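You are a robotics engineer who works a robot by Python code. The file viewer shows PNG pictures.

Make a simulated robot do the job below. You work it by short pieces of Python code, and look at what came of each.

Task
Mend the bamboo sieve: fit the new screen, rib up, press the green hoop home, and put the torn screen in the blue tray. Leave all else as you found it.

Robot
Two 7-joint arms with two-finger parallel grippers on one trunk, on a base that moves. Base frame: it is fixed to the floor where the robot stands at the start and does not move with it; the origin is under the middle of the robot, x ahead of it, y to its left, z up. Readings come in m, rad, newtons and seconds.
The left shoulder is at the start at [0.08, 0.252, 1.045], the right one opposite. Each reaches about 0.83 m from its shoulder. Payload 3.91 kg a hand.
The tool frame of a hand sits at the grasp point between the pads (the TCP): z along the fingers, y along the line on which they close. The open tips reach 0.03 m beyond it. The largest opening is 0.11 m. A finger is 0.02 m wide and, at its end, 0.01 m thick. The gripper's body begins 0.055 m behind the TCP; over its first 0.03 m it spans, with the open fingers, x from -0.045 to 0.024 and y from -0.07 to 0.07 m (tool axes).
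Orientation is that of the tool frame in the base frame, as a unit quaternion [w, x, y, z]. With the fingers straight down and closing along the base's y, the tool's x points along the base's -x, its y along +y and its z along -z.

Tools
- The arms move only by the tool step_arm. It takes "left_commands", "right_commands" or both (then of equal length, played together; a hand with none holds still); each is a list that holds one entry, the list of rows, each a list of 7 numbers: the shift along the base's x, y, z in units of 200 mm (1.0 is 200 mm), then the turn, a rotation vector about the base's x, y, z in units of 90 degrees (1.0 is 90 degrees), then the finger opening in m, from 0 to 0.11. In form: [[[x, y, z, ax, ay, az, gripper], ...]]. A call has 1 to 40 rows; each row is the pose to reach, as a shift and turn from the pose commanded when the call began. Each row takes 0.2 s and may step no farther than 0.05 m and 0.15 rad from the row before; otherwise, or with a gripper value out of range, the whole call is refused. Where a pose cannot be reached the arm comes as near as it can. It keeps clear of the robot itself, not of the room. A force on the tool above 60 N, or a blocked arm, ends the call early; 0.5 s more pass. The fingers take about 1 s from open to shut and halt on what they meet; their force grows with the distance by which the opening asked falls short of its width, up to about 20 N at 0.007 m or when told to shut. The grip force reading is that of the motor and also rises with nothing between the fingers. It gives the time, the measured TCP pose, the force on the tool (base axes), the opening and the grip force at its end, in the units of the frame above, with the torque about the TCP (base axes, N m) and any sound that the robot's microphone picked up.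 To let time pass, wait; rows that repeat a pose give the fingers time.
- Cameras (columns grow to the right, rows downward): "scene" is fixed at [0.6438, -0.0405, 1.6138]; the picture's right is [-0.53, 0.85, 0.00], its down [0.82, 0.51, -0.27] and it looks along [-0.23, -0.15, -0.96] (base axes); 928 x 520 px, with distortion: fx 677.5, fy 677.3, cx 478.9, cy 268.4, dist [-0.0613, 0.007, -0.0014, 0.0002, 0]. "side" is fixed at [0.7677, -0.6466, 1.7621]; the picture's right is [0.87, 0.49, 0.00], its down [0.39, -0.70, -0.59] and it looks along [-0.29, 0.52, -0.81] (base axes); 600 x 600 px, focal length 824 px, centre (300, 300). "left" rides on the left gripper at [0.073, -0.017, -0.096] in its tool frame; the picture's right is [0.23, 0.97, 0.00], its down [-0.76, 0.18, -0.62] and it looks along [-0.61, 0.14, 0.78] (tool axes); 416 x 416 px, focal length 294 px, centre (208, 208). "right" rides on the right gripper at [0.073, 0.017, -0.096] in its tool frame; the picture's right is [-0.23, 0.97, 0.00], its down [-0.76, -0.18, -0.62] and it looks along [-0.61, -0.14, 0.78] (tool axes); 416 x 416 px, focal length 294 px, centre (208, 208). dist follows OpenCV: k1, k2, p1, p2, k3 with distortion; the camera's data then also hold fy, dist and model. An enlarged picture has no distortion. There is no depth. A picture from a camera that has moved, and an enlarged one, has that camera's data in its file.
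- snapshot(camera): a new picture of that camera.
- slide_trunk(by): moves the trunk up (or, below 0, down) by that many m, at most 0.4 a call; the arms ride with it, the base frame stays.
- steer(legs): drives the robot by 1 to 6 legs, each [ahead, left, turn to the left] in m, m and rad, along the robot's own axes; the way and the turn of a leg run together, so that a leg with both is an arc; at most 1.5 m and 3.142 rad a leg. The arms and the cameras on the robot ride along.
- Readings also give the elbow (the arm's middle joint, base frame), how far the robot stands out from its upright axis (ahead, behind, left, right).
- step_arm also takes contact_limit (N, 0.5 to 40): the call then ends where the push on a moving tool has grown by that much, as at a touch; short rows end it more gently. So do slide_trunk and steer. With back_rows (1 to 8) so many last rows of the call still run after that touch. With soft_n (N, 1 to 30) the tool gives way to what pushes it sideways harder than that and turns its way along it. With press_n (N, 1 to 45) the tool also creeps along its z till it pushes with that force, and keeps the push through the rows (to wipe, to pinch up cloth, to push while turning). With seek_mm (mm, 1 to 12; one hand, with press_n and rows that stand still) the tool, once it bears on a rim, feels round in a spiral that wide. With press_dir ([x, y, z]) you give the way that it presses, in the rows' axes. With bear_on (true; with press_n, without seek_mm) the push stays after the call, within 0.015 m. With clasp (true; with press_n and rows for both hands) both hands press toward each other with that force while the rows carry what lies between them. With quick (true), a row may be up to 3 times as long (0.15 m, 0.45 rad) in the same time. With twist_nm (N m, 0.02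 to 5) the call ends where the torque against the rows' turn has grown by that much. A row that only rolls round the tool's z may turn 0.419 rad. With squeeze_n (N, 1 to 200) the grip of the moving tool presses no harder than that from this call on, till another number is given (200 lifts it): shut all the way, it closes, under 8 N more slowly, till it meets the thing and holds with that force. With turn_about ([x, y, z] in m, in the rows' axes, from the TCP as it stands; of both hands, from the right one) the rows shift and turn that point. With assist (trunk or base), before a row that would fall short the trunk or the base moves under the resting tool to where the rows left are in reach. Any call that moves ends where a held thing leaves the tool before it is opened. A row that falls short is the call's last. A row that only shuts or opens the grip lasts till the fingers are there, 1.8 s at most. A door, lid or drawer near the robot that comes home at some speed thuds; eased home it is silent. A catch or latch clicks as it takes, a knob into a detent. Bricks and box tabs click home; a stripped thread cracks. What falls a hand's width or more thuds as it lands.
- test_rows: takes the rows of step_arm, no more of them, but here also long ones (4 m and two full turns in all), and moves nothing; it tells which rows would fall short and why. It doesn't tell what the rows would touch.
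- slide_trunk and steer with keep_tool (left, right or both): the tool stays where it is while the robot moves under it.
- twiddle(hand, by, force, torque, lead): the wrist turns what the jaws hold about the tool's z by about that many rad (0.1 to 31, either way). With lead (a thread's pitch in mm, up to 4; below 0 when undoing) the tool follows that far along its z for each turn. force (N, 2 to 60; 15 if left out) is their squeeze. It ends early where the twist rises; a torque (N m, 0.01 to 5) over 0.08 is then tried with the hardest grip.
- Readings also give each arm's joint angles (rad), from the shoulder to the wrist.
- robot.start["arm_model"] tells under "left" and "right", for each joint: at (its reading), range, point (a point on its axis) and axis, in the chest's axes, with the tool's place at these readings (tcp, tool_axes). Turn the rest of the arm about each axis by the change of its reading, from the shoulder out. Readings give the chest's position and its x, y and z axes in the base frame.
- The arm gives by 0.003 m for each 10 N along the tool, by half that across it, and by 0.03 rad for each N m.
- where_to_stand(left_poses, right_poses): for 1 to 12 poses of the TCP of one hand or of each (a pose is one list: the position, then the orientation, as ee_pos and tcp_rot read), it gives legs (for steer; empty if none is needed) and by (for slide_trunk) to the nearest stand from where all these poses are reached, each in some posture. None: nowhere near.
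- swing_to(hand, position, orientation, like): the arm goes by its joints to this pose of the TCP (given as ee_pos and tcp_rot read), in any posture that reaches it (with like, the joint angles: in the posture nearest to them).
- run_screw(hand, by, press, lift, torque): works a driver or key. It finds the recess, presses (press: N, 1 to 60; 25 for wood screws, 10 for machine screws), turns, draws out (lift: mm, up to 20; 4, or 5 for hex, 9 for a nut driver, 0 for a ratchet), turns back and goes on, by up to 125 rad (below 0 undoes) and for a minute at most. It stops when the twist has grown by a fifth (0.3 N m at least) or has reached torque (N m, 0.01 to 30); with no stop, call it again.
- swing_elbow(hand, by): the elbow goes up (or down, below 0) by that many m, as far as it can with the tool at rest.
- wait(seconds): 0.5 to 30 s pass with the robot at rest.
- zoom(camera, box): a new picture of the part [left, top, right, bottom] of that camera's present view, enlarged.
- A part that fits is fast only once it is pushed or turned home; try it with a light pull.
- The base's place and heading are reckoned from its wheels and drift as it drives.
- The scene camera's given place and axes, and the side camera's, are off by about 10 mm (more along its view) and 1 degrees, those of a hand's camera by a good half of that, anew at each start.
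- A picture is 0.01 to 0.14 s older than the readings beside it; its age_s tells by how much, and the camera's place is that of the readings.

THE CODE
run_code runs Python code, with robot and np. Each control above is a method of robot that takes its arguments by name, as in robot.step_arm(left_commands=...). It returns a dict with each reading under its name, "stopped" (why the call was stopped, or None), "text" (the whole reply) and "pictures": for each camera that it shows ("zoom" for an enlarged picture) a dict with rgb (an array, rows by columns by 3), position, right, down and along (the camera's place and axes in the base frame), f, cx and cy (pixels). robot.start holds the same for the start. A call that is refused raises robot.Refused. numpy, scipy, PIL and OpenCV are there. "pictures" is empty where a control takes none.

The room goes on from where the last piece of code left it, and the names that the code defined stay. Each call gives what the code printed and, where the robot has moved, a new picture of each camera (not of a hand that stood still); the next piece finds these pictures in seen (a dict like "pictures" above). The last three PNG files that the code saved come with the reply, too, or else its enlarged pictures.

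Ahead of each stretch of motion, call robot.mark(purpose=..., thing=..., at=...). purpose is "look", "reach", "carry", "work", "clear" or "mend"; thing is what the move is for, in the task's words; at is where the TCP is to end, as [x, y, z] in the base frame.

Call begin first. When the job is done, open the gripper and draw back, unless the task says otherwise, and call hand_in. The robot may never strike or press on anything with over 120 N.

Request:
begin()

```text
The code runs in /workdir/runs/start0.
t: 0.0
left_ee_pos: [0.4253, 0.077, 1.0457]
left_tcp_rot: [0.0, 0.0, 1.0, 0.0]
left_ft_force: [0.1, -0.3, -0.9]
left_wrist_torque: [-0.01, 0.02, 0.0]
left_width: 0.1101
left_finger_force: 0.0
left_joint angles: [2.281, 0.384, -1.117, 1.857, -1.293, 2.011, -1.578]
left_elbow: [0.3945, 0.3498, 1.0959]
right_ee_pos: [0.3705, -0.2232, 1.0111]
right_tcp_rot: [0.0, 0.0, 1.0, 0.0]
right_ft_force: [0.1, 0.8, 0.5]
right_wrist_torque: [0.01, -0.01, -0.01]
right_width: 0.1098
right_finger_force: 0.0
right_joint angles: [2.152, 0.874, -0.995, 2.246, 1.957, -2.011, 1.461]
right_elbow: [0.3127, -0.4917, 1.059]
trunk travel left (down, up): [-0.306, 0.208]
robot x, y, heading: [0.0027, 0.0026, -0.001]
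stands out: [0.483, 0.315, 0.421, 0.566]
chest position: [0.0627, -0.0005, 1.0561]
chest axes: [[0.836, 0.0, -0.5488], [0.0, 1.0, 0.0], [0.5488, 0.0, 0.836]]
at 0 s; pictures: scene, right, left, side
```

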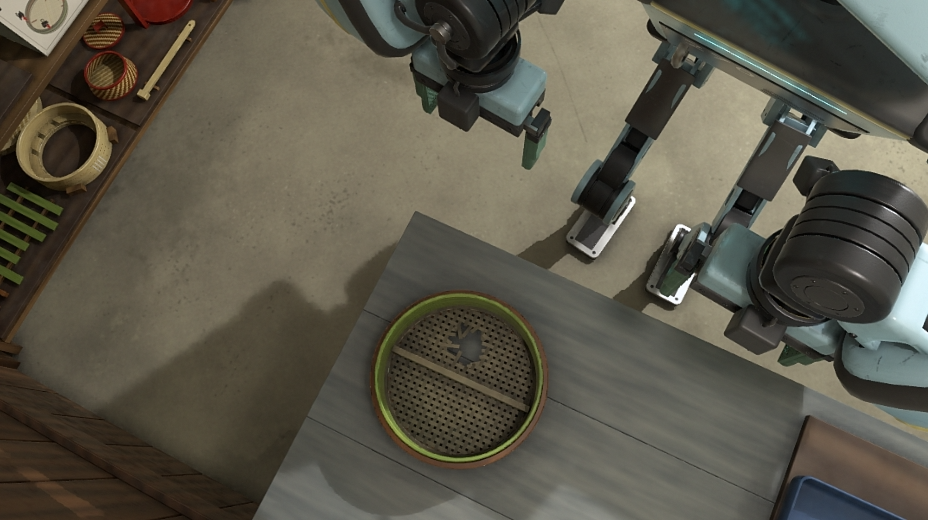

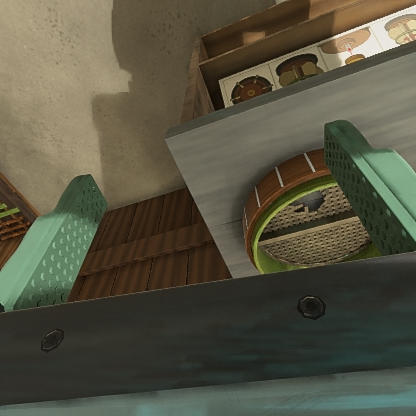

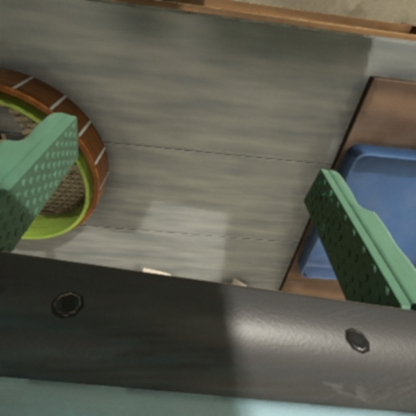

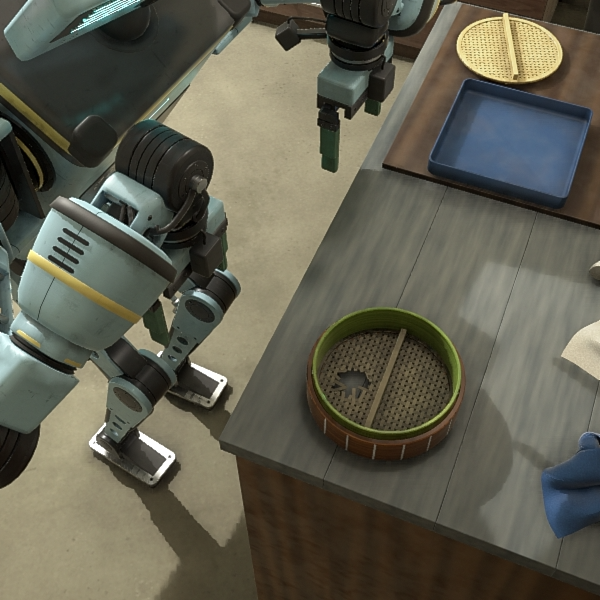

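```python
from PIL import Image
print(robot.start.keys())
for k,v in robot.start['pictures'].items():
    print(k,{a:b for a,b in v.items() if a!='rgb'})
z1=robot.zoom(camera='scene',box=[350,270,570,490])['pictures']['zoom']
z2=robot.zoom(camera='side',box=[290,290,480,480])['pictures']['zoom']
z3=robot.zoom(camera='side',box=[400,0,600,220])['pictures']['zoom']
for i,z in enumerate([z1,z2,z3]):
    print(z['rgb'].shape,{a:b for a,b in z.items() if a!='rgb'})
    Image.fromarray(z['rgb']).save(f'z{i}.png')
print(robot.start['arm_model'])
```

```text
dict_keys(['stopped', 'text', 't', 'left_ee_pos', 'left_tcp_rot', 'left_ft_force', 'left_wrist_torque', 'left_width', 'left_finger_force', 'left_joint angles', 'left_elbow', 'right_ee_pos', 'right_tcp_rot', 'right_ft_force', 'right_wrist_torque', 'right_width', 'right_finger_force', 'right_joint angles', 'right_elbow', 'trunk travel left (down, up)', 'robot x, y, heading', 'stands out', 'chest position', 'chest axes', 'pictures', 'arm_model'])
scene {'position': array([ 0.6438, -0.0405,  1.6138]), 'right': array([-0.5301,  0.8479,  0.    ]), 'down': array([ 0.8153,  0.5098, -0.2745]), 'along': array([-0.2327, -0.1455, -0.9616]), 'f': 677.5, 'cx': 478.9, 'cy': 268.4, 'fy': 677.3, 'dist': array([-0.0613,  0.007 , -0.0014,  0.0002,  0.    ]), 'model': 'radial', 'age_s': 0.072}
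right {'position': array([ 0.2979, -0.2061,  1.1073]), 'right': array([0.2276, 0.9738, 0.0013]), 'down': array([ 0.7611, -0.1787,  0.6235]), 'along': array([ 0.6073, -0.1409, -0.7819]), 'f': 294.5, 'cx': 208.0, 'cy': 208.0, 'age_s': 0.043}
left {'position': array([0.352, 0.06 , 1.142]), 'right': array([-0.2271,  0.9738, -0.0012]), 'down': array([0.7609, 0.1782, 0.6238]), 'along': array([ 0.6078,  0.1408, -0.7815]), 'f': 294.5, 'cx': 208.0, 'cy': 208.0, 'age_s': 0.028}
side {'position': array([ 0.7677, -0.6466,  1.7621]), 'right': array([0.8726, 0.4884, 0.    ]), 'down': array([ 0.3937, -0.7033, -0.5919]), 'along': array([-0.2891,  0.5165, -0.806 ]), 'f': 824.2, 'cx': 300.0, 'cy': 300.0, 'age_s': 0.121}
(518, 928, 3) {'position': array([ 0.6438, -0.0405,  1.6138]), 'right': array([-0.5301,  0.8479,  0.    ]), 'down': array([ 0.8153,  0.5098, -0.2745]), 'along': array([-0.2327, -0.1455, -0.9616]), 'f': 1578.8, 'cx': 508.6, 'cy': -3.7, 'age_s': 0.072}
(600, 600, 3) {'position': array([ 0.7677, -0.6466,  1.7621]), 'right': array([0.8726, 0.4884, 0.    ]), 'down': array([ 0.3937, -0.7033, -0.5919]), 'along': array([-0.2891,  0.5165, -0.806 ]), 'f': 2602.9, 'cx': 31.6, 'cy': 31.6, 'age_s': 0.121}
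(600, 600, 3) {'position': array([ 0.7677, -0.6466,  1.7621]), 'right': array([0.8726, 0.4884, 0.    ]), 'down': array([ 0.3937, -0.7033, -0.5919]), 'along': array([-0.2891,  0.5165, -0.806 ]), 'f': 2247.9, 'cx': -218.2, 'cy': 818.2, 'age_s': 0.121}
{'left': {'at': [2.28027, 0.3831, -1.11684, 1.85633, -1.29277, 2.00992, -1.57778], 'range': [[-1.15192, 2.96706], [-0.40143, 2.56563], [-2.56563, 2.56563], [0.03491, 2.51327], [-2.86234, 2.86234], [-2.00713, 2.00713], [-3.00197, 3.00197]], 'point': [[0.02, 0.182, 0.0], [0.02, 0.252, 0.0], [0.0903, 0.2893, 0.0603], [0.2533, 0.3514, 0.2176], [0.2509, 0.2662, 0.275], [0.2033, 0.0771, 0.35], [0.2335, 0.0771, 0.304]], 'axis': [[0.0, -1.0, 0.0], [-0.6515, 0.0, 0.7587], [-0.7037, -0.3738, -0.6042], [0.7099, -0.4068, -0.575], [0.2278, 0.9051, -0.3591], [0.8358, 0.0074, 0.549], [-0.5491, 0.0, 0.8358]], 'slides': [False, False, False, False, False, False, False], 'tcp': [0.3076, 0.0771, 0.1912], 'tool_axes': [[-0.8358, -0.0004, -0.5491], [-0.0003, 1.0, -0.0003], [0.5491, 0.0, -0.8358]]}, 'right': {'at': [2.15112, 0.87354, -0.99414, 2.24694, 1.95669, -2.00992, 1.46032], 'range': [[-1.15192, 2.96706], [-0.40143, 2.56563], [-2.56563, 2.56563], [0.03491, 2.51327], [-2.86234, 2.86234], [-2.00713, 2.00713], [-3.00197, 3.00197]], 'point': [[0.02, -0.182, 0.0], [0.02, -0.252, 0.0], [0.0736, -0.3285, 0.0352], [0.2059, -0.491, 0.1414], [0.2082, -0.4104, 0.2052], [0.1768, -0.2225, 0.2908], [0.207, -0.2225, 0.2449]], 'axis': [[0.0, -1.0, 0.0], [0.5483, 0.0, -0.8363], [0.537, -0.7666, 0.3521], [-0.8092, -0.3501, 0.4719], [-0.1499, 0.8996, 0.4102], [0.8309, -0.1102, 0.5454], [0.5488, 0.0, -0.836]], 'slides': [False, False, False, False, False, False, False], 'tcp': [0.2811, -0.2225, 0.132], 'tool_axes': [[-0.836, 0.0, -0.5488], [0.0, 1.0, 0.0], [0.5488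, 0.0, -0.836]]}}
at 0 s; pictures: z0.png, z1.png, z2.png
```

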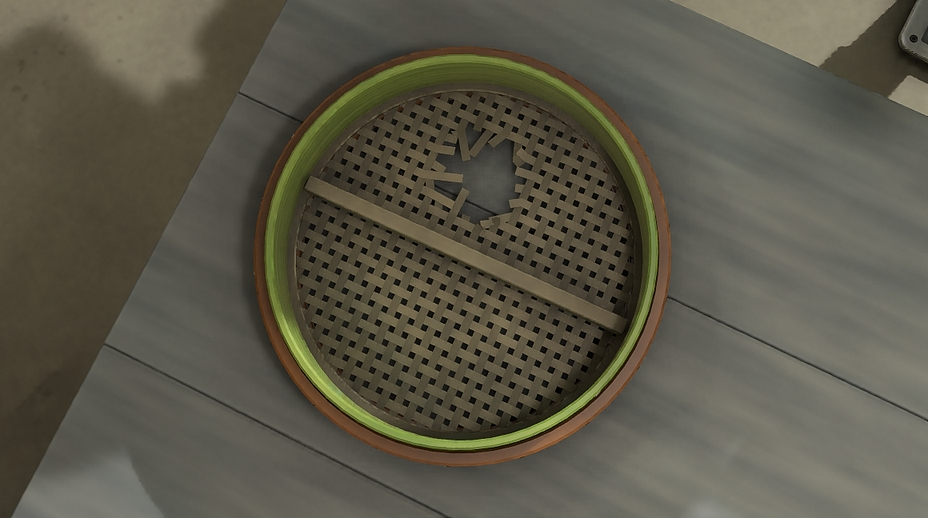

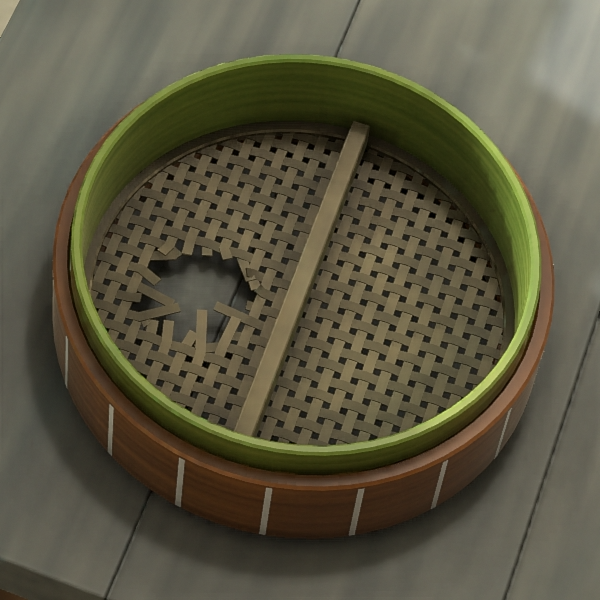

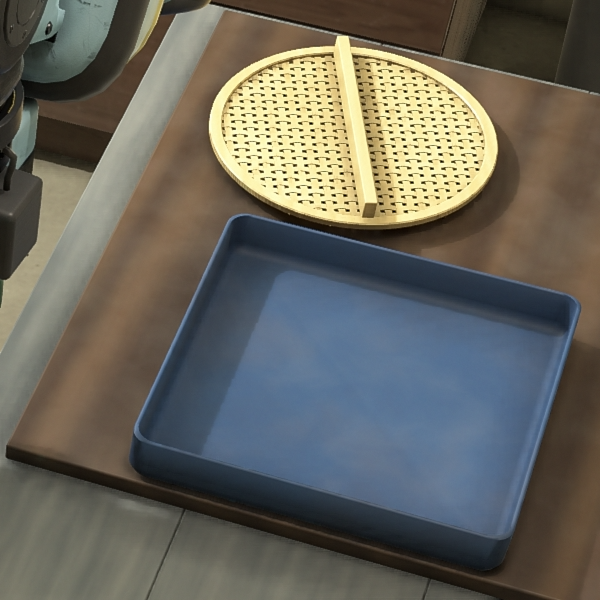

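```python
def Z(cam,box,name):
    z=robot.zoom(camera=cam,box=box)['pictures']['zoom']
    Image.fromarray(z['rgb']).save(name+'.png')
    print(name,z['rgb'].shape,z['f'],z['cx'],z['cy'])
    return z
zr=Z('right',[230,130,400,300],'a')
zl=Z('left',[0,60,190,250],'b')
zr2=Z('right',[200,0,416,130],'c')
```

```text
a (416, 416, 3) 720.7 -53.8 190.9
b (416, 416, 3) 644.8 455.4 324.0
c (416, 416, 3) 567.2 15.4 400.6
at 0 s; pictures: a.png, b.png, c.png
```

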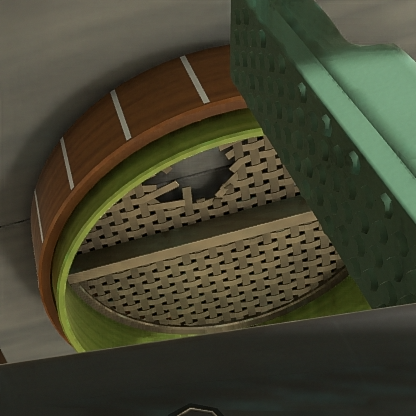

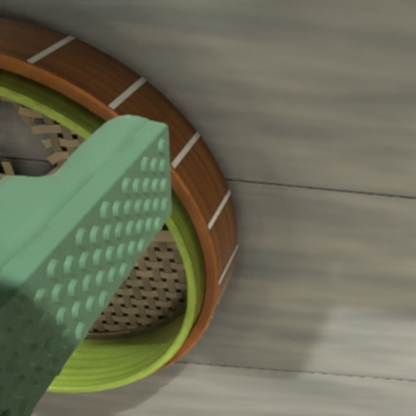

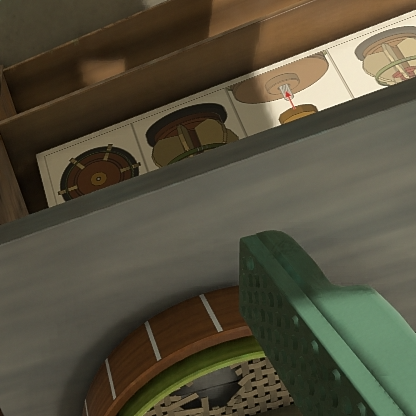

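```python
import cv2
from scipy.optimize import least_squares
from scipy.spatial.transform import Rotation as Rot
def ray(c,u,v):
    if 'dist' in c and c.get('dist') is not None:
        K=np.array([[c['f'],0,c['cx']],[0,c.get('fy',c['f']),c['cy']],[0,0,1]])
        x,y=cv2.undistortPoints(np.array([[[u,v]]],float),K,np.array(c['dist']))[0,0]
    else:
        x=(u-c['cx'])/c['f'];y=(v-c['cy'])/c['f']
    d=x*np.array(c['right'])+y*np.array(c['down'])+np.array(c['along'])
    return np.array(c['position']),d/np.linalg.norm(d)
def onz(c,u,v,z):
    p,d=ray(c,u,v);return p+d*(z-p[2])/d[2]
def proj(c,P):
    P=np.atleast_2d(P)-np.array(c['position'])
    x=P@c['right'];y=P@c['down'];z=P@c['along']
    x=x/z;y=y/z
    if 'dist' in c and c.get('dist') is not None:
        k1,k2,p1,p2,k3=c['dist'];r2=x*x+y*y;s=1+k1*r2+k2*r2**2+k3*r2**3
        x,y=x*s+2*p1*x*y+p2*(r2+2*x*x),y*s+p1*(r2+2*y*y)+2*p2*x*y
    return np.stack([x*c['f']+c['cx'],y*c.get('fy',c['f'])+c['cy']],1)
def tri(*obs):
    A=np.zeros((3,3));b=np.zeros(3);rs=[]
    for c,u,v in obs:
        p,d=ray(c,u,v);M=np.eye(3)-np.outer(d,d);A+=M;b+=M@p;rs.append((p,M))
    X=np.linalg.solve(A,b)
    return X.round(4),[round(float(np.linalg.norm(M@(X-p))),4) for p,M in rs]
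S0=robot.start['pictures']
print('rib end -y',tri((z1,307,183),(zr,71,279)))
print('rib end +y',tri((z1,627,328),(z2,361,124)))
print('bench corner',tri((S0['scene'],416,211),(S0['side'],220,440),(S0['right'],166,136)))
print('bench corner',tri((S0['scene'],416,211),(S0['side'],220,440)))
s1=Z('scene',[360,280,560,475],'a')
s2=Z('side',[300,300,400,400],'b')
s3=Z('side',[370,370,470,470],'c')
```

```text
rib end -y (array([ 0.5903, -0.1988,  0.8267]), [0.0051, 0.0051])
rib end +y (array([ 0.5732, -0.0198,  0.8243]), [0.0078, 0.0078])
bench corner (array([ 0.4303, -0.2772,  0.795 ]), [0.0076, 0.0105, 0.0082])
bench corner (array([ 0.4313, -0.2729,  0.7935]), [0.0081, 0.0081])
a (518, 928, 3) 1783.3 514.1 -30.7
b (600, 600, 3) 4945.5 0.0 0.0
c (600, 600, 3) 4945.5 -420.0 -420.0
at 0 s; pictures: a.png, b.png, c.png
```

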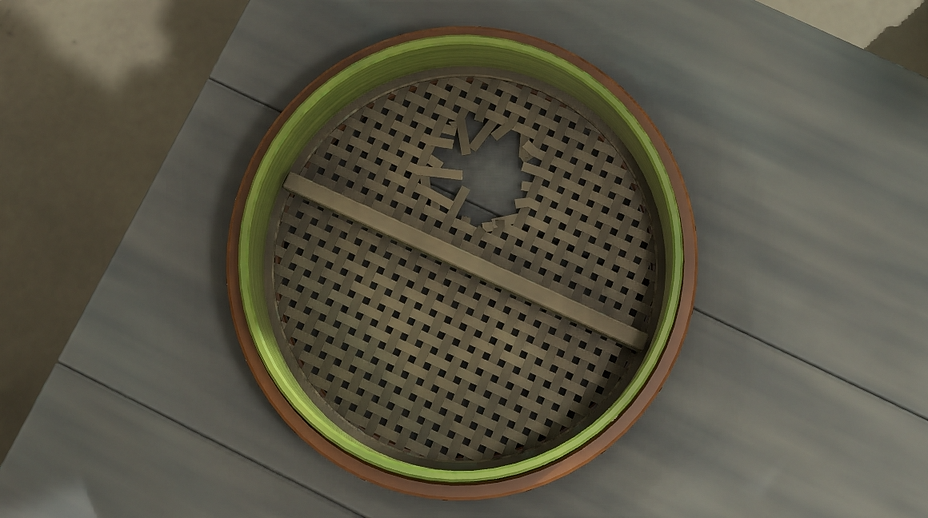

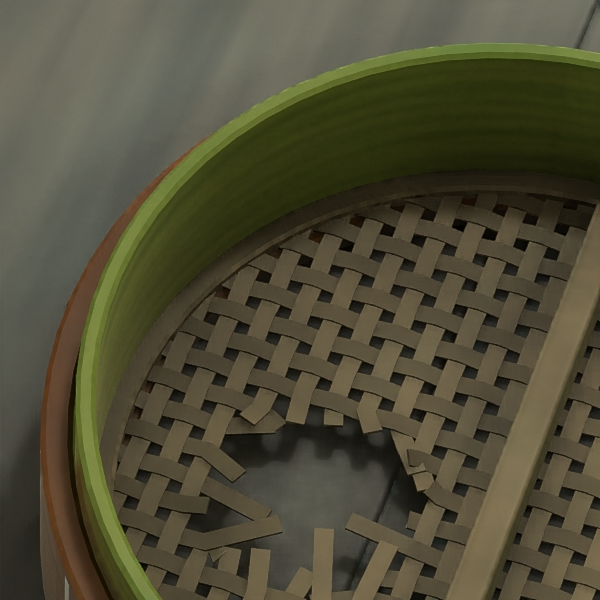

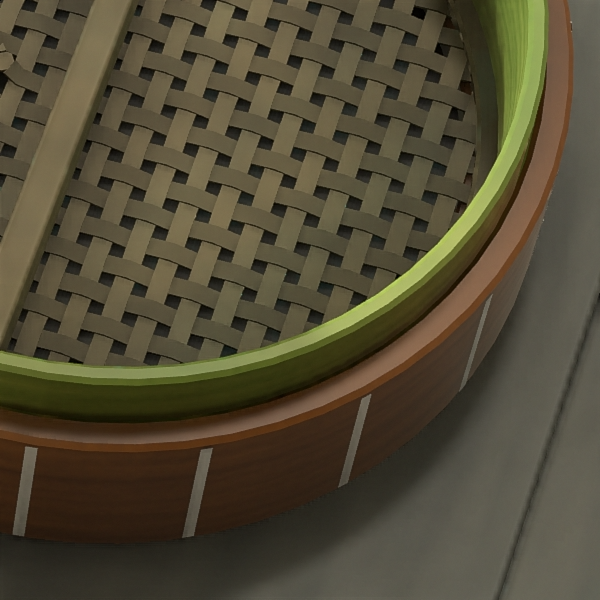

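```python
f1=Z('scene',[400,60,580,180],'a')
f2=Z('scene',[650,240,850,380],'b')
f3=Z('side',[290,90,390,190],'c')
for nm in ['left','right']:
    p=np.array(robot.start[nm+'_ee_pos'])
    for sy in (-1,1):
        P=p+[0,sy*0.06,-0.03]
        print(nm,sy,[proj(c,P).round(0) for c in (f1,f2,f3,S0['side'],S0[nm])])
```

```text
a (518, 928, 3) 2897.6 416.2 896.8
b (518, 928, 3) 2457.8 -534.8 103.7
c (600, 600, 3) 4945.5 60.0 1260.0
left -1 [array([[1188.,  969.]]), array([[120., 165.]]), array([[180., 503.]]), array([[320., 174.]]), array([[ 83., 142.]])]
left 1 [array([[1702., 1266.]]), array([[556., 417.]]), array([[436., 168.]]), array([[363., 118.]]), array([[320., 190.]])]
right -1 [array([[167., 189.]]), array([[-746., -497.]]), array([[-837., 1527.]]), array([[150., 344.]]), array([[ 95., 189.]])]
right 1 [array([[588., 428.]]), array([[-389., -294.]]), array([[-490., 1090.]]), array([[208., 272.]]), array([[333., 141.]])]
at 0 s; pictures: a.png, b.png, c.png
```

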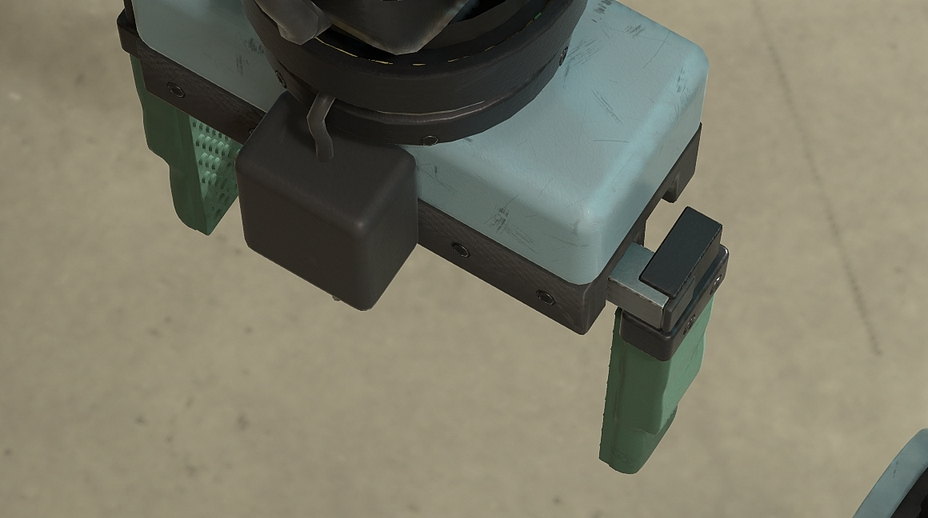

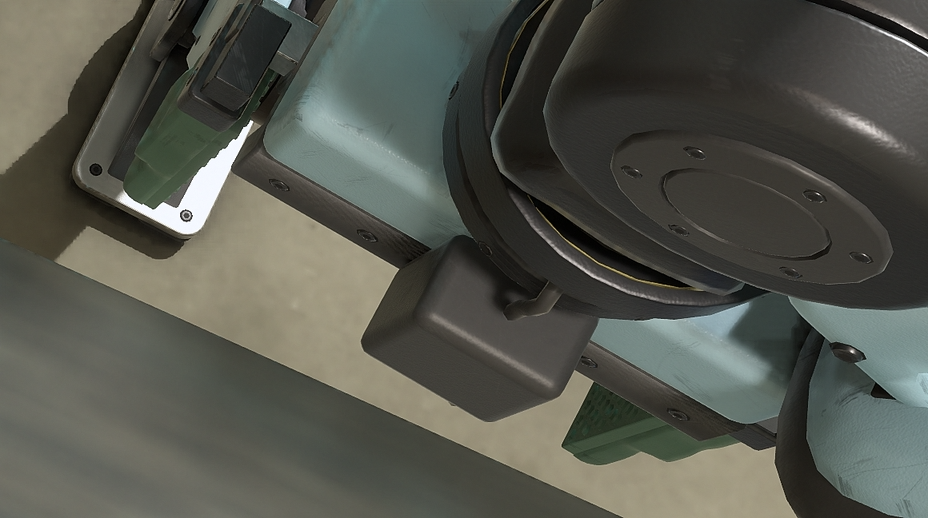

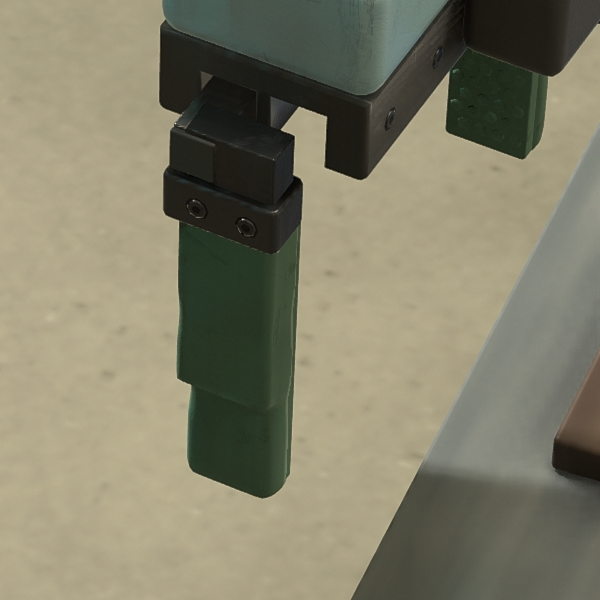

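```python
g1=Z('right',[50,150,150,250],'t1'); g2=Z('right',[290,100,390,200],'t2')
g3=Z('left',[10,90,110,190],'t3'); g4=Z('left',[280,150,380,250],'t4')
im=np.vstack([np.hstack([g1['rgb'],g2['rgb']]),np.hstack([g3['rgb'],g4['rgb']])])
Image.fromarray(im).save('a.png')
g5=Z('right',[235,180,335,280],'t5')
Image.fromarray(g5['rgb']).resize((832,832),Image.LANCZOS).save('b.png')
g6=Z('side',[365,295,465,395],'c')
```

```text
t1 (416, 416, 3) 1225.1 657.3 241.3
t2 (416, 416, 3) 1225.1 -341.1 449.3
t3 (416, 416, 3) 1225.1 823.7 490.9
t4 (416, 416, 3) 1225.1 -299.5 241.3
t5 (416, 416, 3) 1225.1 -112.3 116.5
c (600, 600, 3) 4945.5 -390.0 30.0
at 0 s; pictures: t5.png, b.png, c.png
```

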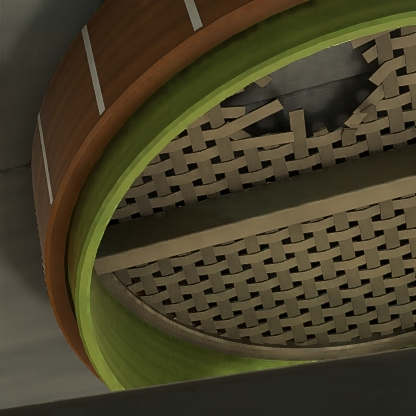

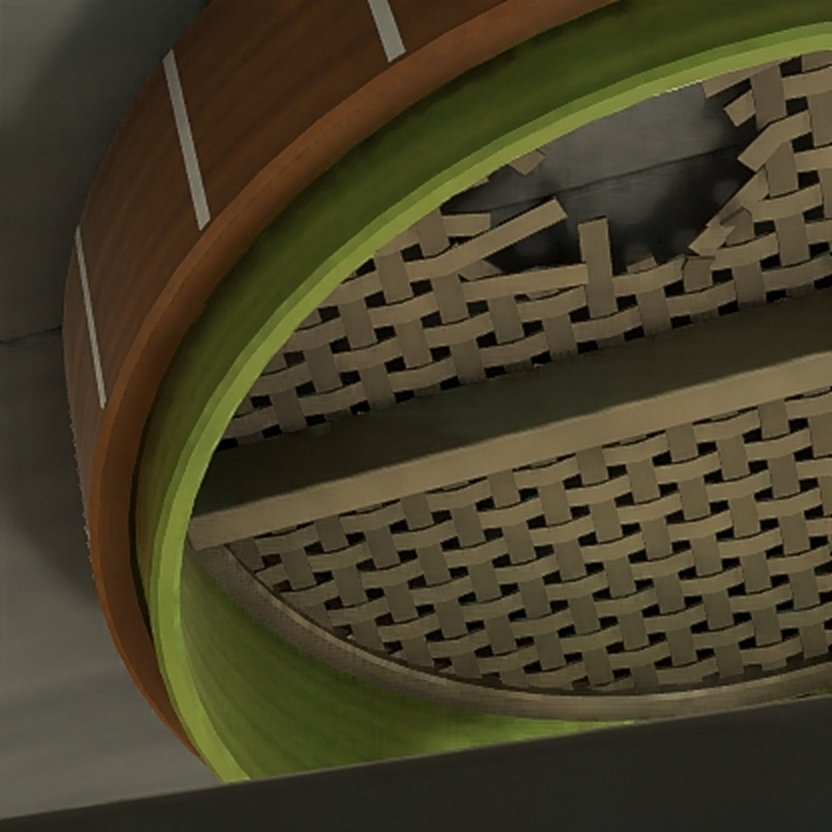

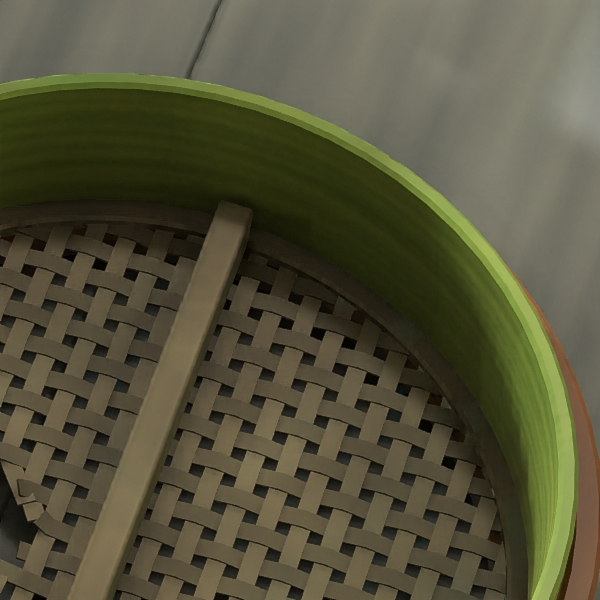

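View /workdir/runs/start0/a.png

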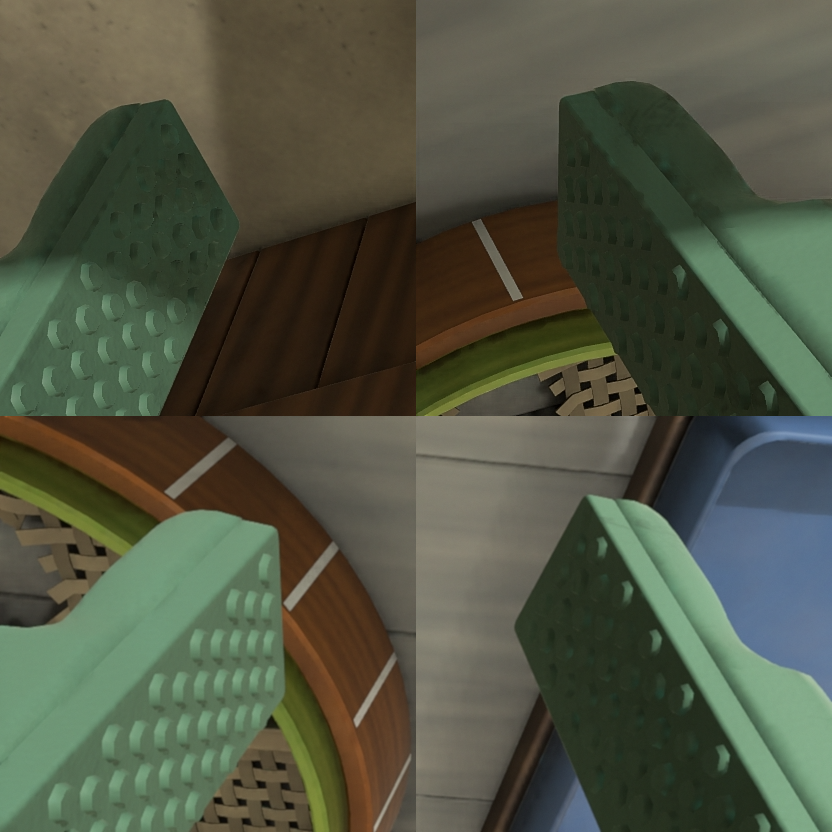

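```python
def q2R(q): return Rot.from_quat([q[1],q[2],q[3],q[0]]).as_matrix()
def corr(c,e):
    # e: 3 shift, 3 rotation, both in the camera's own axes
    A=np.stack([c['right'],c['down'],c['along']],1)
    U,_,Vt=np.linalg.svd(A);A=U@Vt
    B=A@Rot.from_rotvec(e[3:]).as_matrix()
    d=dict(c);d['position']=np.array(c['position'])+A@e[:3];d['right'],d['down'],d['along']=B.T
    return d
def onzs(c,uv,z):
    uv=np.asarray(uv,float)
    x=(uv[:,0]-c['cx'])/c['f'];y=(uv[:,1]-c['cy'])/c['f']
    d=x[:,None]*c['right']+y[:,None]*c['down']+c['along']
    return c['position']+d*((z-c['position'][2])/d[:,2])[:,None]
def gmask(rgb):
    h=cv2.cvtColor(cv2.GaussianBlur(rgb,(3,3),0),cv2.COLOR_RGB2HSV)
    return ((h[...,0]>27)&(h[...,0]<48)&(h[...,1]>110)&(h[...,2]>18)).astype(np.uint8)
def bmask(rgb):
    h=cv2.cvtColor(cv2.GaussianBlur(rgb,(3,3),0),cv2.COLOR_RGB2HSV)
    return ((h[...,0]>3)&(h[...,0]<17)&(h[...,1]>85)&(h[...,2]>18)).astype(np.uint8)
ims=[]
for c in (s1,z2,zr,zl):
    im=c['rgb'].copy()
    for m,col in ((gmask(im),(255,0,255)),(bmask(im),(0,255,255))):
        cs,_=cv2.findContours(m,cv2.RETR_LIST,cv2.CHAIN_APPROX_NONE)
        cv2.drawContours(im,[k for k in cs if len(k)>100],-1,col,1)
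    ims.append(im)
Image.fromarray(ims[0]).save('a.png');Image.fromarray(ims[1]).save('b.png');Image.fromarray(np.hstack(ims[2:])).save('c.png')
```

```text
at 0 s; pictures: a.png, b.png, c.png
```

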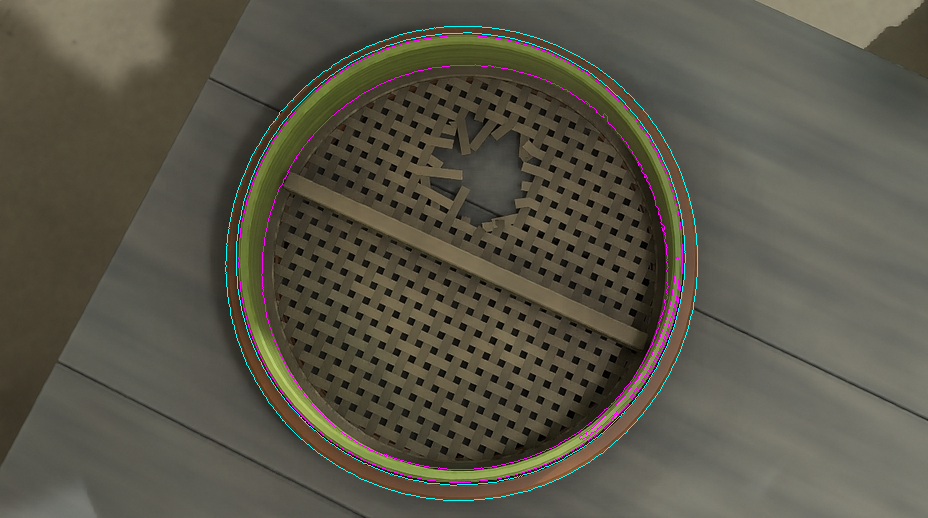

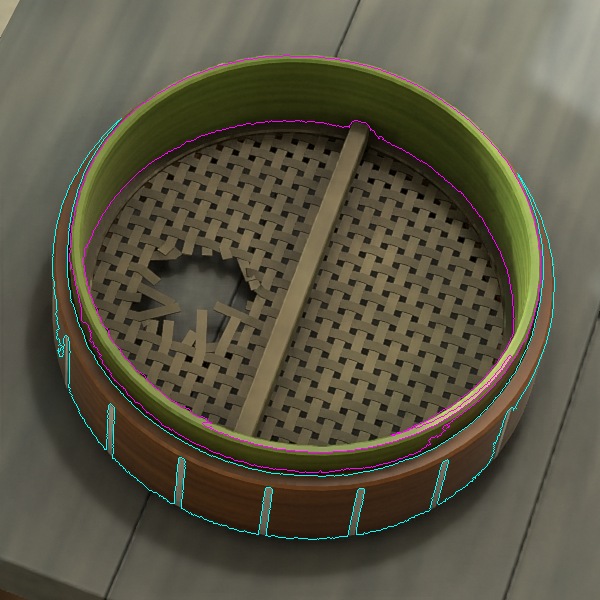

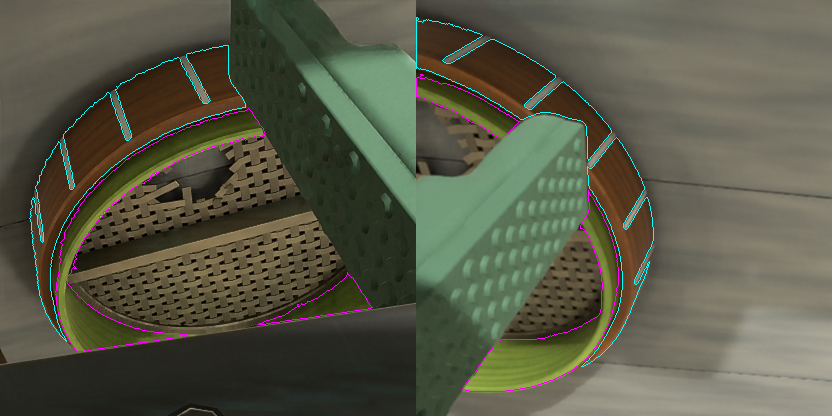

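```python
def cpts(m,step=6,minlen=100):
    cs,_=cv2.findContours(m,cv2.RETR_LIST,cv2.CHAIN_APPROX_NONE)
    P=np.vstack([k[:,0] for k in cs if len(k)>minlen]).astype(float)
    H,W=m.shape
    P=P[(P[:,0]>2)&(P[:,0]<W-3)&(P[:,1]>2)&(P[:,1]<H-3)]
    return P[::step]+0.5
CI={'scene':0,'side':1,'right':2,'left':3}
views=[('scene',s1),('side',z2),('right',zr),('left',zl)]
VP=[(n,c,cpts(gmask(c['rgb'])),cpts(bmask(c['rgb']))) for n,c in views]
pl=np.array(robot.start['left_ee_pos']);pr=np.array(robot.start['right_ee_pos'])
fobs=[('scene',f1,pr,1,-1,208,236),('scene',f1,pr,1,1,599,459),('scene',f2,pl,1,-1,154,209),('scene',f2,pl,1,1,562,446),
('side',f3,pl,-1,1,446,131),('side',f3,pl,1,1,525,159),('side',f3,pl,1,-1,290,475),
('right',g1,pr,-1,-1,169,99),('right',g1,pr,1,-1,240,228),('right',g2,pr,-1,1,560-416,97),('right',g2,pr,1,1,557-416,258),
('left',g3,pl,-1,-1,278,528-416),('left',g3,pl,1,-1,284,695-416),('left',g4,pl,-1,1,588-416,494-416),('left',g4,pl,1,1,514-416,627-416)]
# free points
pobs={'ribm':[('scene',s1,286,181),('right',g5,97,267)],'ribp':[('scene',s1,645,343),('side',g6,236,205)],
'corner':[('scene',S0['scene'],416,211),('side',S0['side'],220,440),('right',S0['right'],166,137)],
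'tab1':[('scene',s1,462,175),('side',s2,323,529),('right',g5,297,110)],
'tab2':[('scene',s1,466,153),('side',s2,280,524),('right',g5,281,104)]}
pobs['ribp']=pobs['ribp'][1:]
names=['cx','cy','zt','zf','zh','zb','Ro','Ri','ro','ri']
g0=np.array([0.578,-0.115,0.79,0.83,0.843,0.808,0.107,0.100,0.097,0.092])
def circ_res(c,G,B,g):
    cx,cy,zt,zf,zh,zb,Ro,Ri,ro,ri=g
    C=np.array([cx,cy])
    def rr(uv,z,r):
        P=onzs(c,uv,z)[:,:2];d=P-C;n=np.linalg.norm(d,axis=1)
        return n-r
    # silhouettes
    gout=np.minimum(rr(G,zh-0.0005,ro),rr(G,zf,ro))
    gin=np.maximum(rr(G,zh-0.0005,ri),rr(G,zb,ri))
    bout=np.minimum(rr(B,zf-0.0005,Ro),rr(B,zt+0.0005,Ro))
    bin_=np.minimum(rr(B,zf,Ri),rr(B,zh-0.0005,ro+0.0005))
    a=np.where(abs(gout)<abs(gin),gout,gin);b=np.where(abs(bout)<abs(bin_),bout,bin_)
    return np.r_[a,b]
def rob(r,s): return np.sign(r)*np.sqrt(np.log1p((r/s)**2))
def res(x,s,wc):
    E=x[:24].reshape(4,6);g=x[24:34];fw,fl,fy=x[34:37];X=x[37:].reshape(-1,3)
    out=[(E[:2,:3]/[0.007,0.007,0.012]).ravel(),(E[:2,3:]/0.012).ravel(),(E[2:,:3]/[0.004,0.004,0.006]).ravel(),(E[2:,3:]/0.007).ravel(),[(fw-0.01)/0.001,(fl-0.03)/0.001,(fy-0.055)/0.001]]
    for n,c,p,sx,sy,u,v in fobs:
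        out.append((proj(corr(c,E[CI[n]]),p+[sx*fw,sy*fy,-fl])[0]-[u,v])/2.5)
    for i,(k,ob) in enumerate(pobs.items()):
        for n,c,u,v in ob: out.append((proj(corr(c,E[CI[n]]),X[i])[0]-[u,v])/(1.0 if k=='corner' else 2))
    out.append([(X[0,2]-X[1,2])/0.0005,(X[2,2]-g[2])/0.001])
    for n,c,G,B in VP: out.append(wc*rob(circ_res(corr(c,E[CI[n]]),G,B,g),s))
    out.append((g-g0)/0.05)
    return np.concatenate(out)
x=np.r_[np.zeros(24),g0,0.01,0.03,0.055,[0.59,-0.2,0.82,0.57,-0.02,0.82,0.43,-0.277,0.79,0.55,-0.13,0.81,0.54,-0.13,0.81]]
for s,wc in ((0.005,0.0),(0.008,0.5),(0.003,0.6),(0.0015,0.6),(0.0007,0.6)):
    sol=least_squares(res,x,args=(s,wc),x_scale=0.01);x=sol.x
    print(round(sol.cost,1),dict(zip(names,x[24:34].round(4))))
print(x[:24].reshape(4,6).round(4),x[34:37].round(4));print(x[37:].reshape(-1,3).round(4))
E=x[:24].reshape(4,6).copy();G0=x[24:34].copy();xBA=x.copy()
def circle(C,z,r,n=120):
    t=np.linspace(0,2*np.pi,n);return np.stack([C[0]+r*np.cos(t),C[1]+r*np.sin(t),np.full(n,z)],1)
def draw(c,n,g):
    cx,cy,zt,zf,zh,zb,Ro,Ri,ro,ri=g;im=c['rgb'].copy();cc=corr(c,E[CI[n]])
    for z,r,col in ((zt,Ro,(0,255,255)),(zf,Ro,(0,255,255)),(zf,Ri,(0,255,255)),(zh,ro,(255,0,255)),(zh,ri,(255,0,255)),(zb,ri,(255,0,0))):
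        for u,v in proj(cc,circle((cx,cy),z,r)): cv2.circle(im,(int(u),int(v)),0,col,1)
    return im
Image.fromarray(draw(s1,'scene',G0)).save('a.png');Image.fromarray(draw(z2,'side',G0)).save('b.png');Image.fromarray(np.hstack([draw(zr,'right',G0),draw(zl,'left',G0)])).save('c.png')
```

```text
15.5 {'cx': np.float64(0.578), 'cy': np.float64(-0.115), 'zt': np.float64(0.7955), 'zf': np.float64(0.83), 'zh': np.float64(0.843), 'zb': np.float64(0.808), 'Ro': np.float64(0.107), 'Ri': np.float64(0.1), 'ro': np.float64(0.097), 'ri': np.float64(0.092)}
49.8 {'cx': np.float64(0.5824), 'cy': np.float64(-0.1188), 'zt': np.float64(0.799), 'zf': np.float64(0.8433), 'zh': np.float64(0.8583), 'zb': np.float64(0.8137), 'Ro': np.float64(0.1007), 'Ri': np.float64(0.0969), 'ro': np.float64(0.0939), 'ri': np.float64(0.0907)}
161.7 {'cx': np.float64(0.5822), 'cy': np.float64(-0.1193), 'zt': np.float64(0.8003), 'zf': np.float64(0.8432), 'zh': np.float64(0.8573), 'zb': np.float64(0.8125), 'Ro': np.float64(0.1015), 'Ri': np.float64(0.0963), 'ro': np.float64(0.0941), 'ri': np.float64(0.0907)}
280.4 {'cx': np.float64(0.5827), 'cy': np.float64(-0.1198), 'zt': np.float64(0.7997), 'zf': np.float64(0.843), 'zh': np.float64(0.8571), 'zb': np.float64(0.8125), 'Ro': np.float64(0.1018), 'Ri': np.float64(0.0962), 'ro': np.float64(0.0943), 'ri': np.float64(0.0907)}
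472.7 {'cx': np.float64(0.5832), 'cy': np.float64(-0.12), 'zt': np.float64(0.8), 'zf': np.float64(0.8433), 'zh': np.float64(0.8577), 'zb': np.float64(0.8135), 'Ro': np.float64(0.1019), 'Ri': np.float64(0.096), 'ro': np.float64(0.0943), 'ri': np.float64(0.0905)}
[[ 0.0007  0.0007 -0.004   0.0029 -0.0172 -0.    ]
 [-0.0127  0.0061  0.0031  0.0004 -0.0011  0.0061]
 [ 0.0026 -0.0015  0.0028 -0.0044 -0.0104 -0.0019]
 [ 0.003   0.0017  0.0079  0.0037 -0.0002  0.0056]] [0.0098 0.0297 0.0558]
[[ 0.596  -0.2066  0.8224]
 [ 0.5711 -0.0319  0.8224]
 [ 0.4298 -0.2861  0.7989]
 [ 0.5506 -0.1416  0.8129]
 [ 0.5427 -0.1469  0.8172]]
at 0 s; pictures: a.png, b.png, c.png
```

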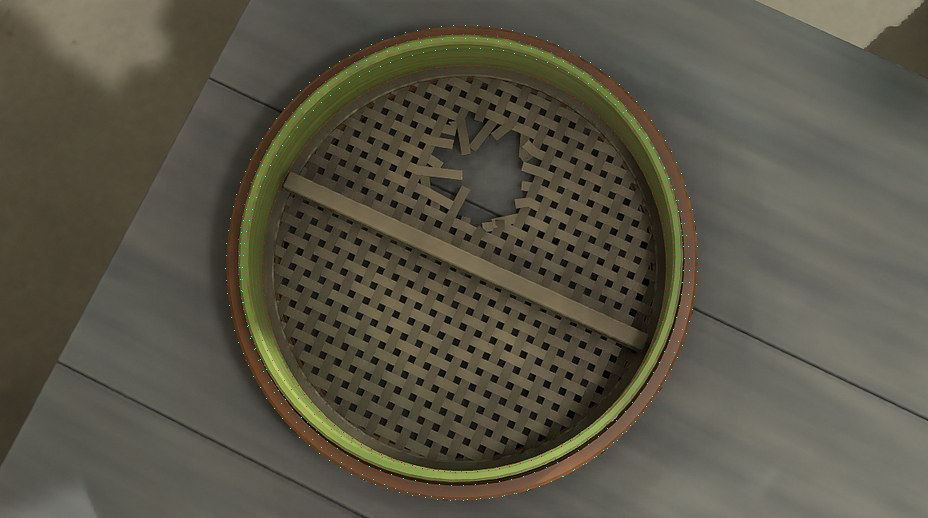

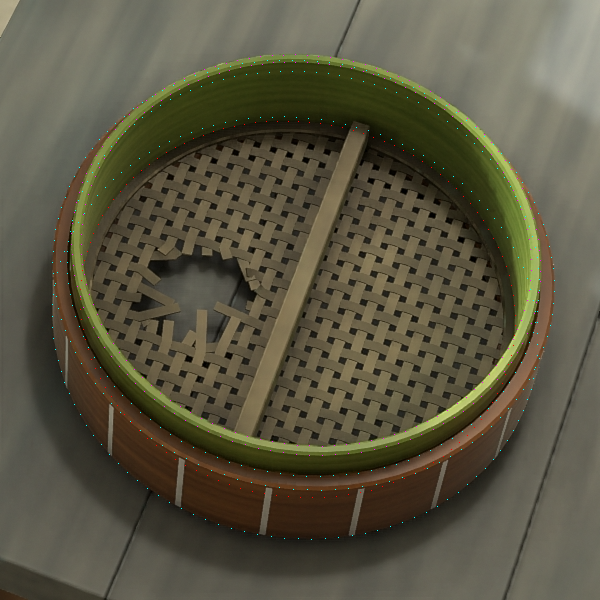

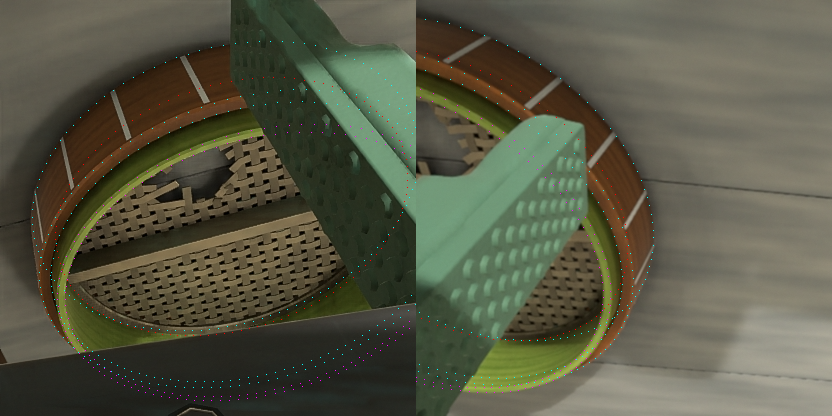

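```python
n1=Z('side',[450,0,570,120],'a')
n2=Z('side',[375,110,475,210],'b')
n3=Z('side',[300,150,600,450],'c')
cs=corr(z3,E[1])
print('board corner bottom',onz(cs,6,458,0.8),'top',[onz(cs,6,445,z).round(4) for z in (0.808,0.81,0.812,0.815)])
for z in (0.84,0.85):
    print('tray',[onz(cs,u,v,z).round(3) for u,v in ((131,440),(232,211),(583,297),(509,545))])
print('tray bottom',[onz(cs,u,v,0.812).round(3) for u,v in ((128,475),(503,575))])
cs0=corr(S0['side'],E[1])
print('cloths',[onz(cs0,u,v,0.8).round(3) for u,v in ((560,357),(542,475),(588,272),(585,435),(560,538))])
print('bench edge',[onz(cs0,u,v,0.8).round(3) for u,v in ((220,440),(360,170),(450,5),(590,598))])
```

```text
a (600, 600, 3) 4121.2 -750.0 1500.0
b (600, 600, 3) 4945.5 -450.0 1140.0
c (600, 600, 3) 1648.5 0.0 300.0
board corner bottom [0.40180624 0.25532464 0.8       ] top [array([0.4001, 0.2575, 0.808 ]), array([0.4008, 0.2556, 0.81  ]), array([0.4016, 0.2537, 0.812 ]), array([0.4027, 0.2508, 0.815 ])]
tray [array([0.474, 0.265, 0.84 ]), array([0.447, 0.483, 0.84 ]), array([0.665, 0.51 , 0.84 ]), array([0.69, 0.29, 0.84])]
tray [array([0.477, 0.255, 0.85 ]), array([0.45 , 0.471, 0.85 ]), array([0.666, 0.497, 0.85 ]), array([0.691, 0.28 , 0.85 ])]
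tray bottom [array([0.475, 0.266, 0.812]), array([0.693, 0.295, 0.812])]
cloths [array([0.772, 0.044, 0.8  ]), array([ 0.808, -0.134,  0.8  ]), array([0.761, 0.206, 0.8  ]), array([ 0.838, -0.055,  0.8  ]), array([ 0.854, -0.201,  0.8  ])]
bench edge [array([ 0.432, -0.287,  0.8  ]), array([0.372, 0.234, 0.8  ]), array([0.324, 0.723, 0.8  ]), array([ 0.906, -0.252,  0.8  ])]
at 0 s; pictures: a.png, b.png, c.png
```

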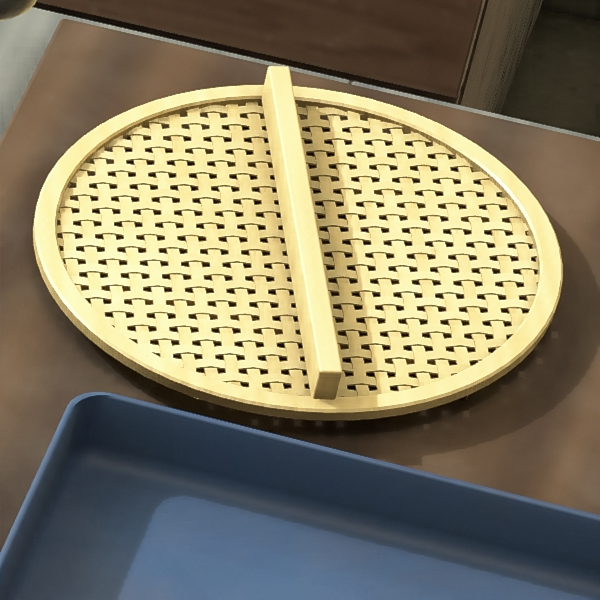

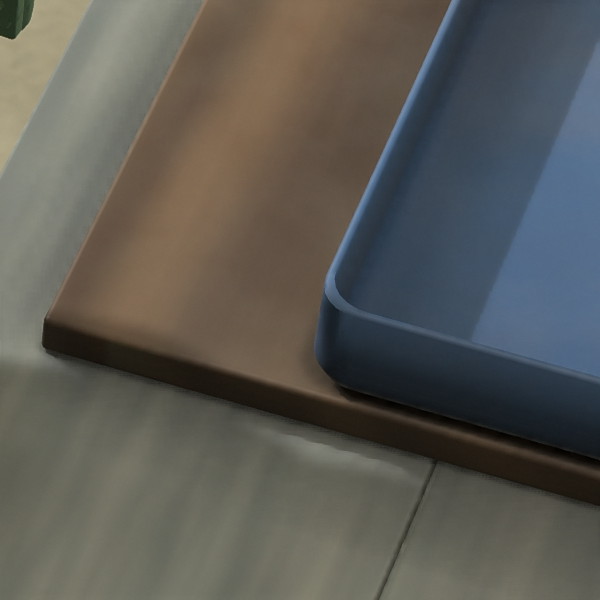

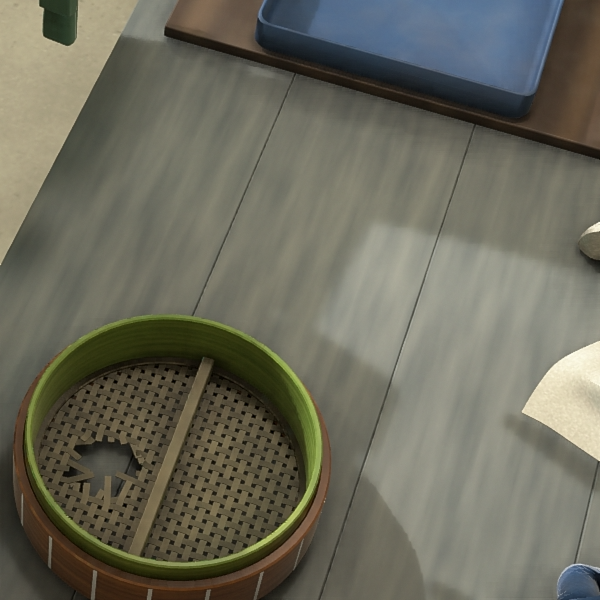

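```python
cn=corr(n1,E[1])
pts=np.array([(34,230),(45,180),(85,133),(150,100),(220,85),(340,90),(420,113),(490,155),(540,210),(562,270),(548,322),(500,367),(430,398),(330,412),(250,405),(170,381),(100,337),(55,288)])
def fitc(P):
    A=np.c_[2*P[:,:2],np.ones(len(P))];b=(P[:,:2]**2).sum(1);s=np.linalg.lstsq(A,b,rcond=None)[0];r=np.sqrt(s[2]+s[0]**2+s[1]**2)
    return s[:2].round(4),round(r,4),(np.linalg.norm(P[:,:2]-s[:2],axis=1)-r).std().round(5)
for z in (0.815,0.822,0.83):
    a=onz(cn,279,66,z+0.012);b=onz(cn,330,372,z+0.012)
    print(z,fitc(onzs(cn,pts,z)),a.round(4),b.round(4),np.linalg.norm(a-b).round(4),((a+b)/2).round(4),np.degrees(np.arctan2(*(a-b)[1::-1])),onz(cn,324,398,z).round(4))
print('rib w',np.linalg.norm(onz(cn,319,372,0.834)-onz(cn,342,372,0.834)))
n4=Z('side',[470,40,570,110],'a')
print([m for m in dir(robot) if not m.startswith('_')])
def Rz(d): return Rot.from_euler('z',d,degrees=True).as_matrix()
RD=q2R([0,0,1,0])
def R2q(R):
    q=Rot.from_matrix(R).as_quat();return [float(q[3]),float(q[0]),float(q[1]),float(q[2])]
def pose(p,yaw): return list(map(float,p))+R2q(Rz(yaw)@RD)
for yaw in (-82,98):
    r=robot.where_to_stand(left_poses=[pose([0.583,-0.12,0.843],yaw),pose([0.57,0.385,0.85],yaw),pose([0.51,0.59,0.853],yaw+22)])
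    print(yaw,r['text'])
```

```text
0.815 (array([0.4773, 0.6294]), np.float64(0.0953), np.float64(0.00077)) [0.4383 0.7097 0.827 ] [0.5172 0.5496 0.827 ] 0.1785 [0.4778 0.6296 0.827 ] 116.25376931578666 [0.5172 0.5507 0.815 ]
0.822 (array([0.4794, 0.6198]), np.float64(0.0946), np.float64(0.00077)) [0.4407 0.6994 0.834 ] [0.5191 0.5405 0.834 ] 0.1772 [0.4799 0.62   0.834 ] 116.25376931578666 [0.519  0.5417 0.822 ]
0.83 (array([0.4818, 0.6089]), np.float64(0.0938), np.float64(0.00076)) [0.4434 0.6876 0.842 ] [0.5211 0.5301 0.842 ] 0.1756 [0.4823 0.6089 0.842 ] 116.25376931578663 [0.5211 0.5314 0.83  ]
rib w 0.007964949738690982
a (600, 600, 3) 4945.5 -1020.0 1650.0
['Refused', 'start']
-82 legs: [[0.075, 0.0, 0.0], [0.0, 0.0, -0.262]]
by: 0.0
98 legs: [[0.075, 0.0, 0.0], [0.0, 0.0, -0.262]]
by: 0.0
at 0 s; pictures: scene, side, a.png
```

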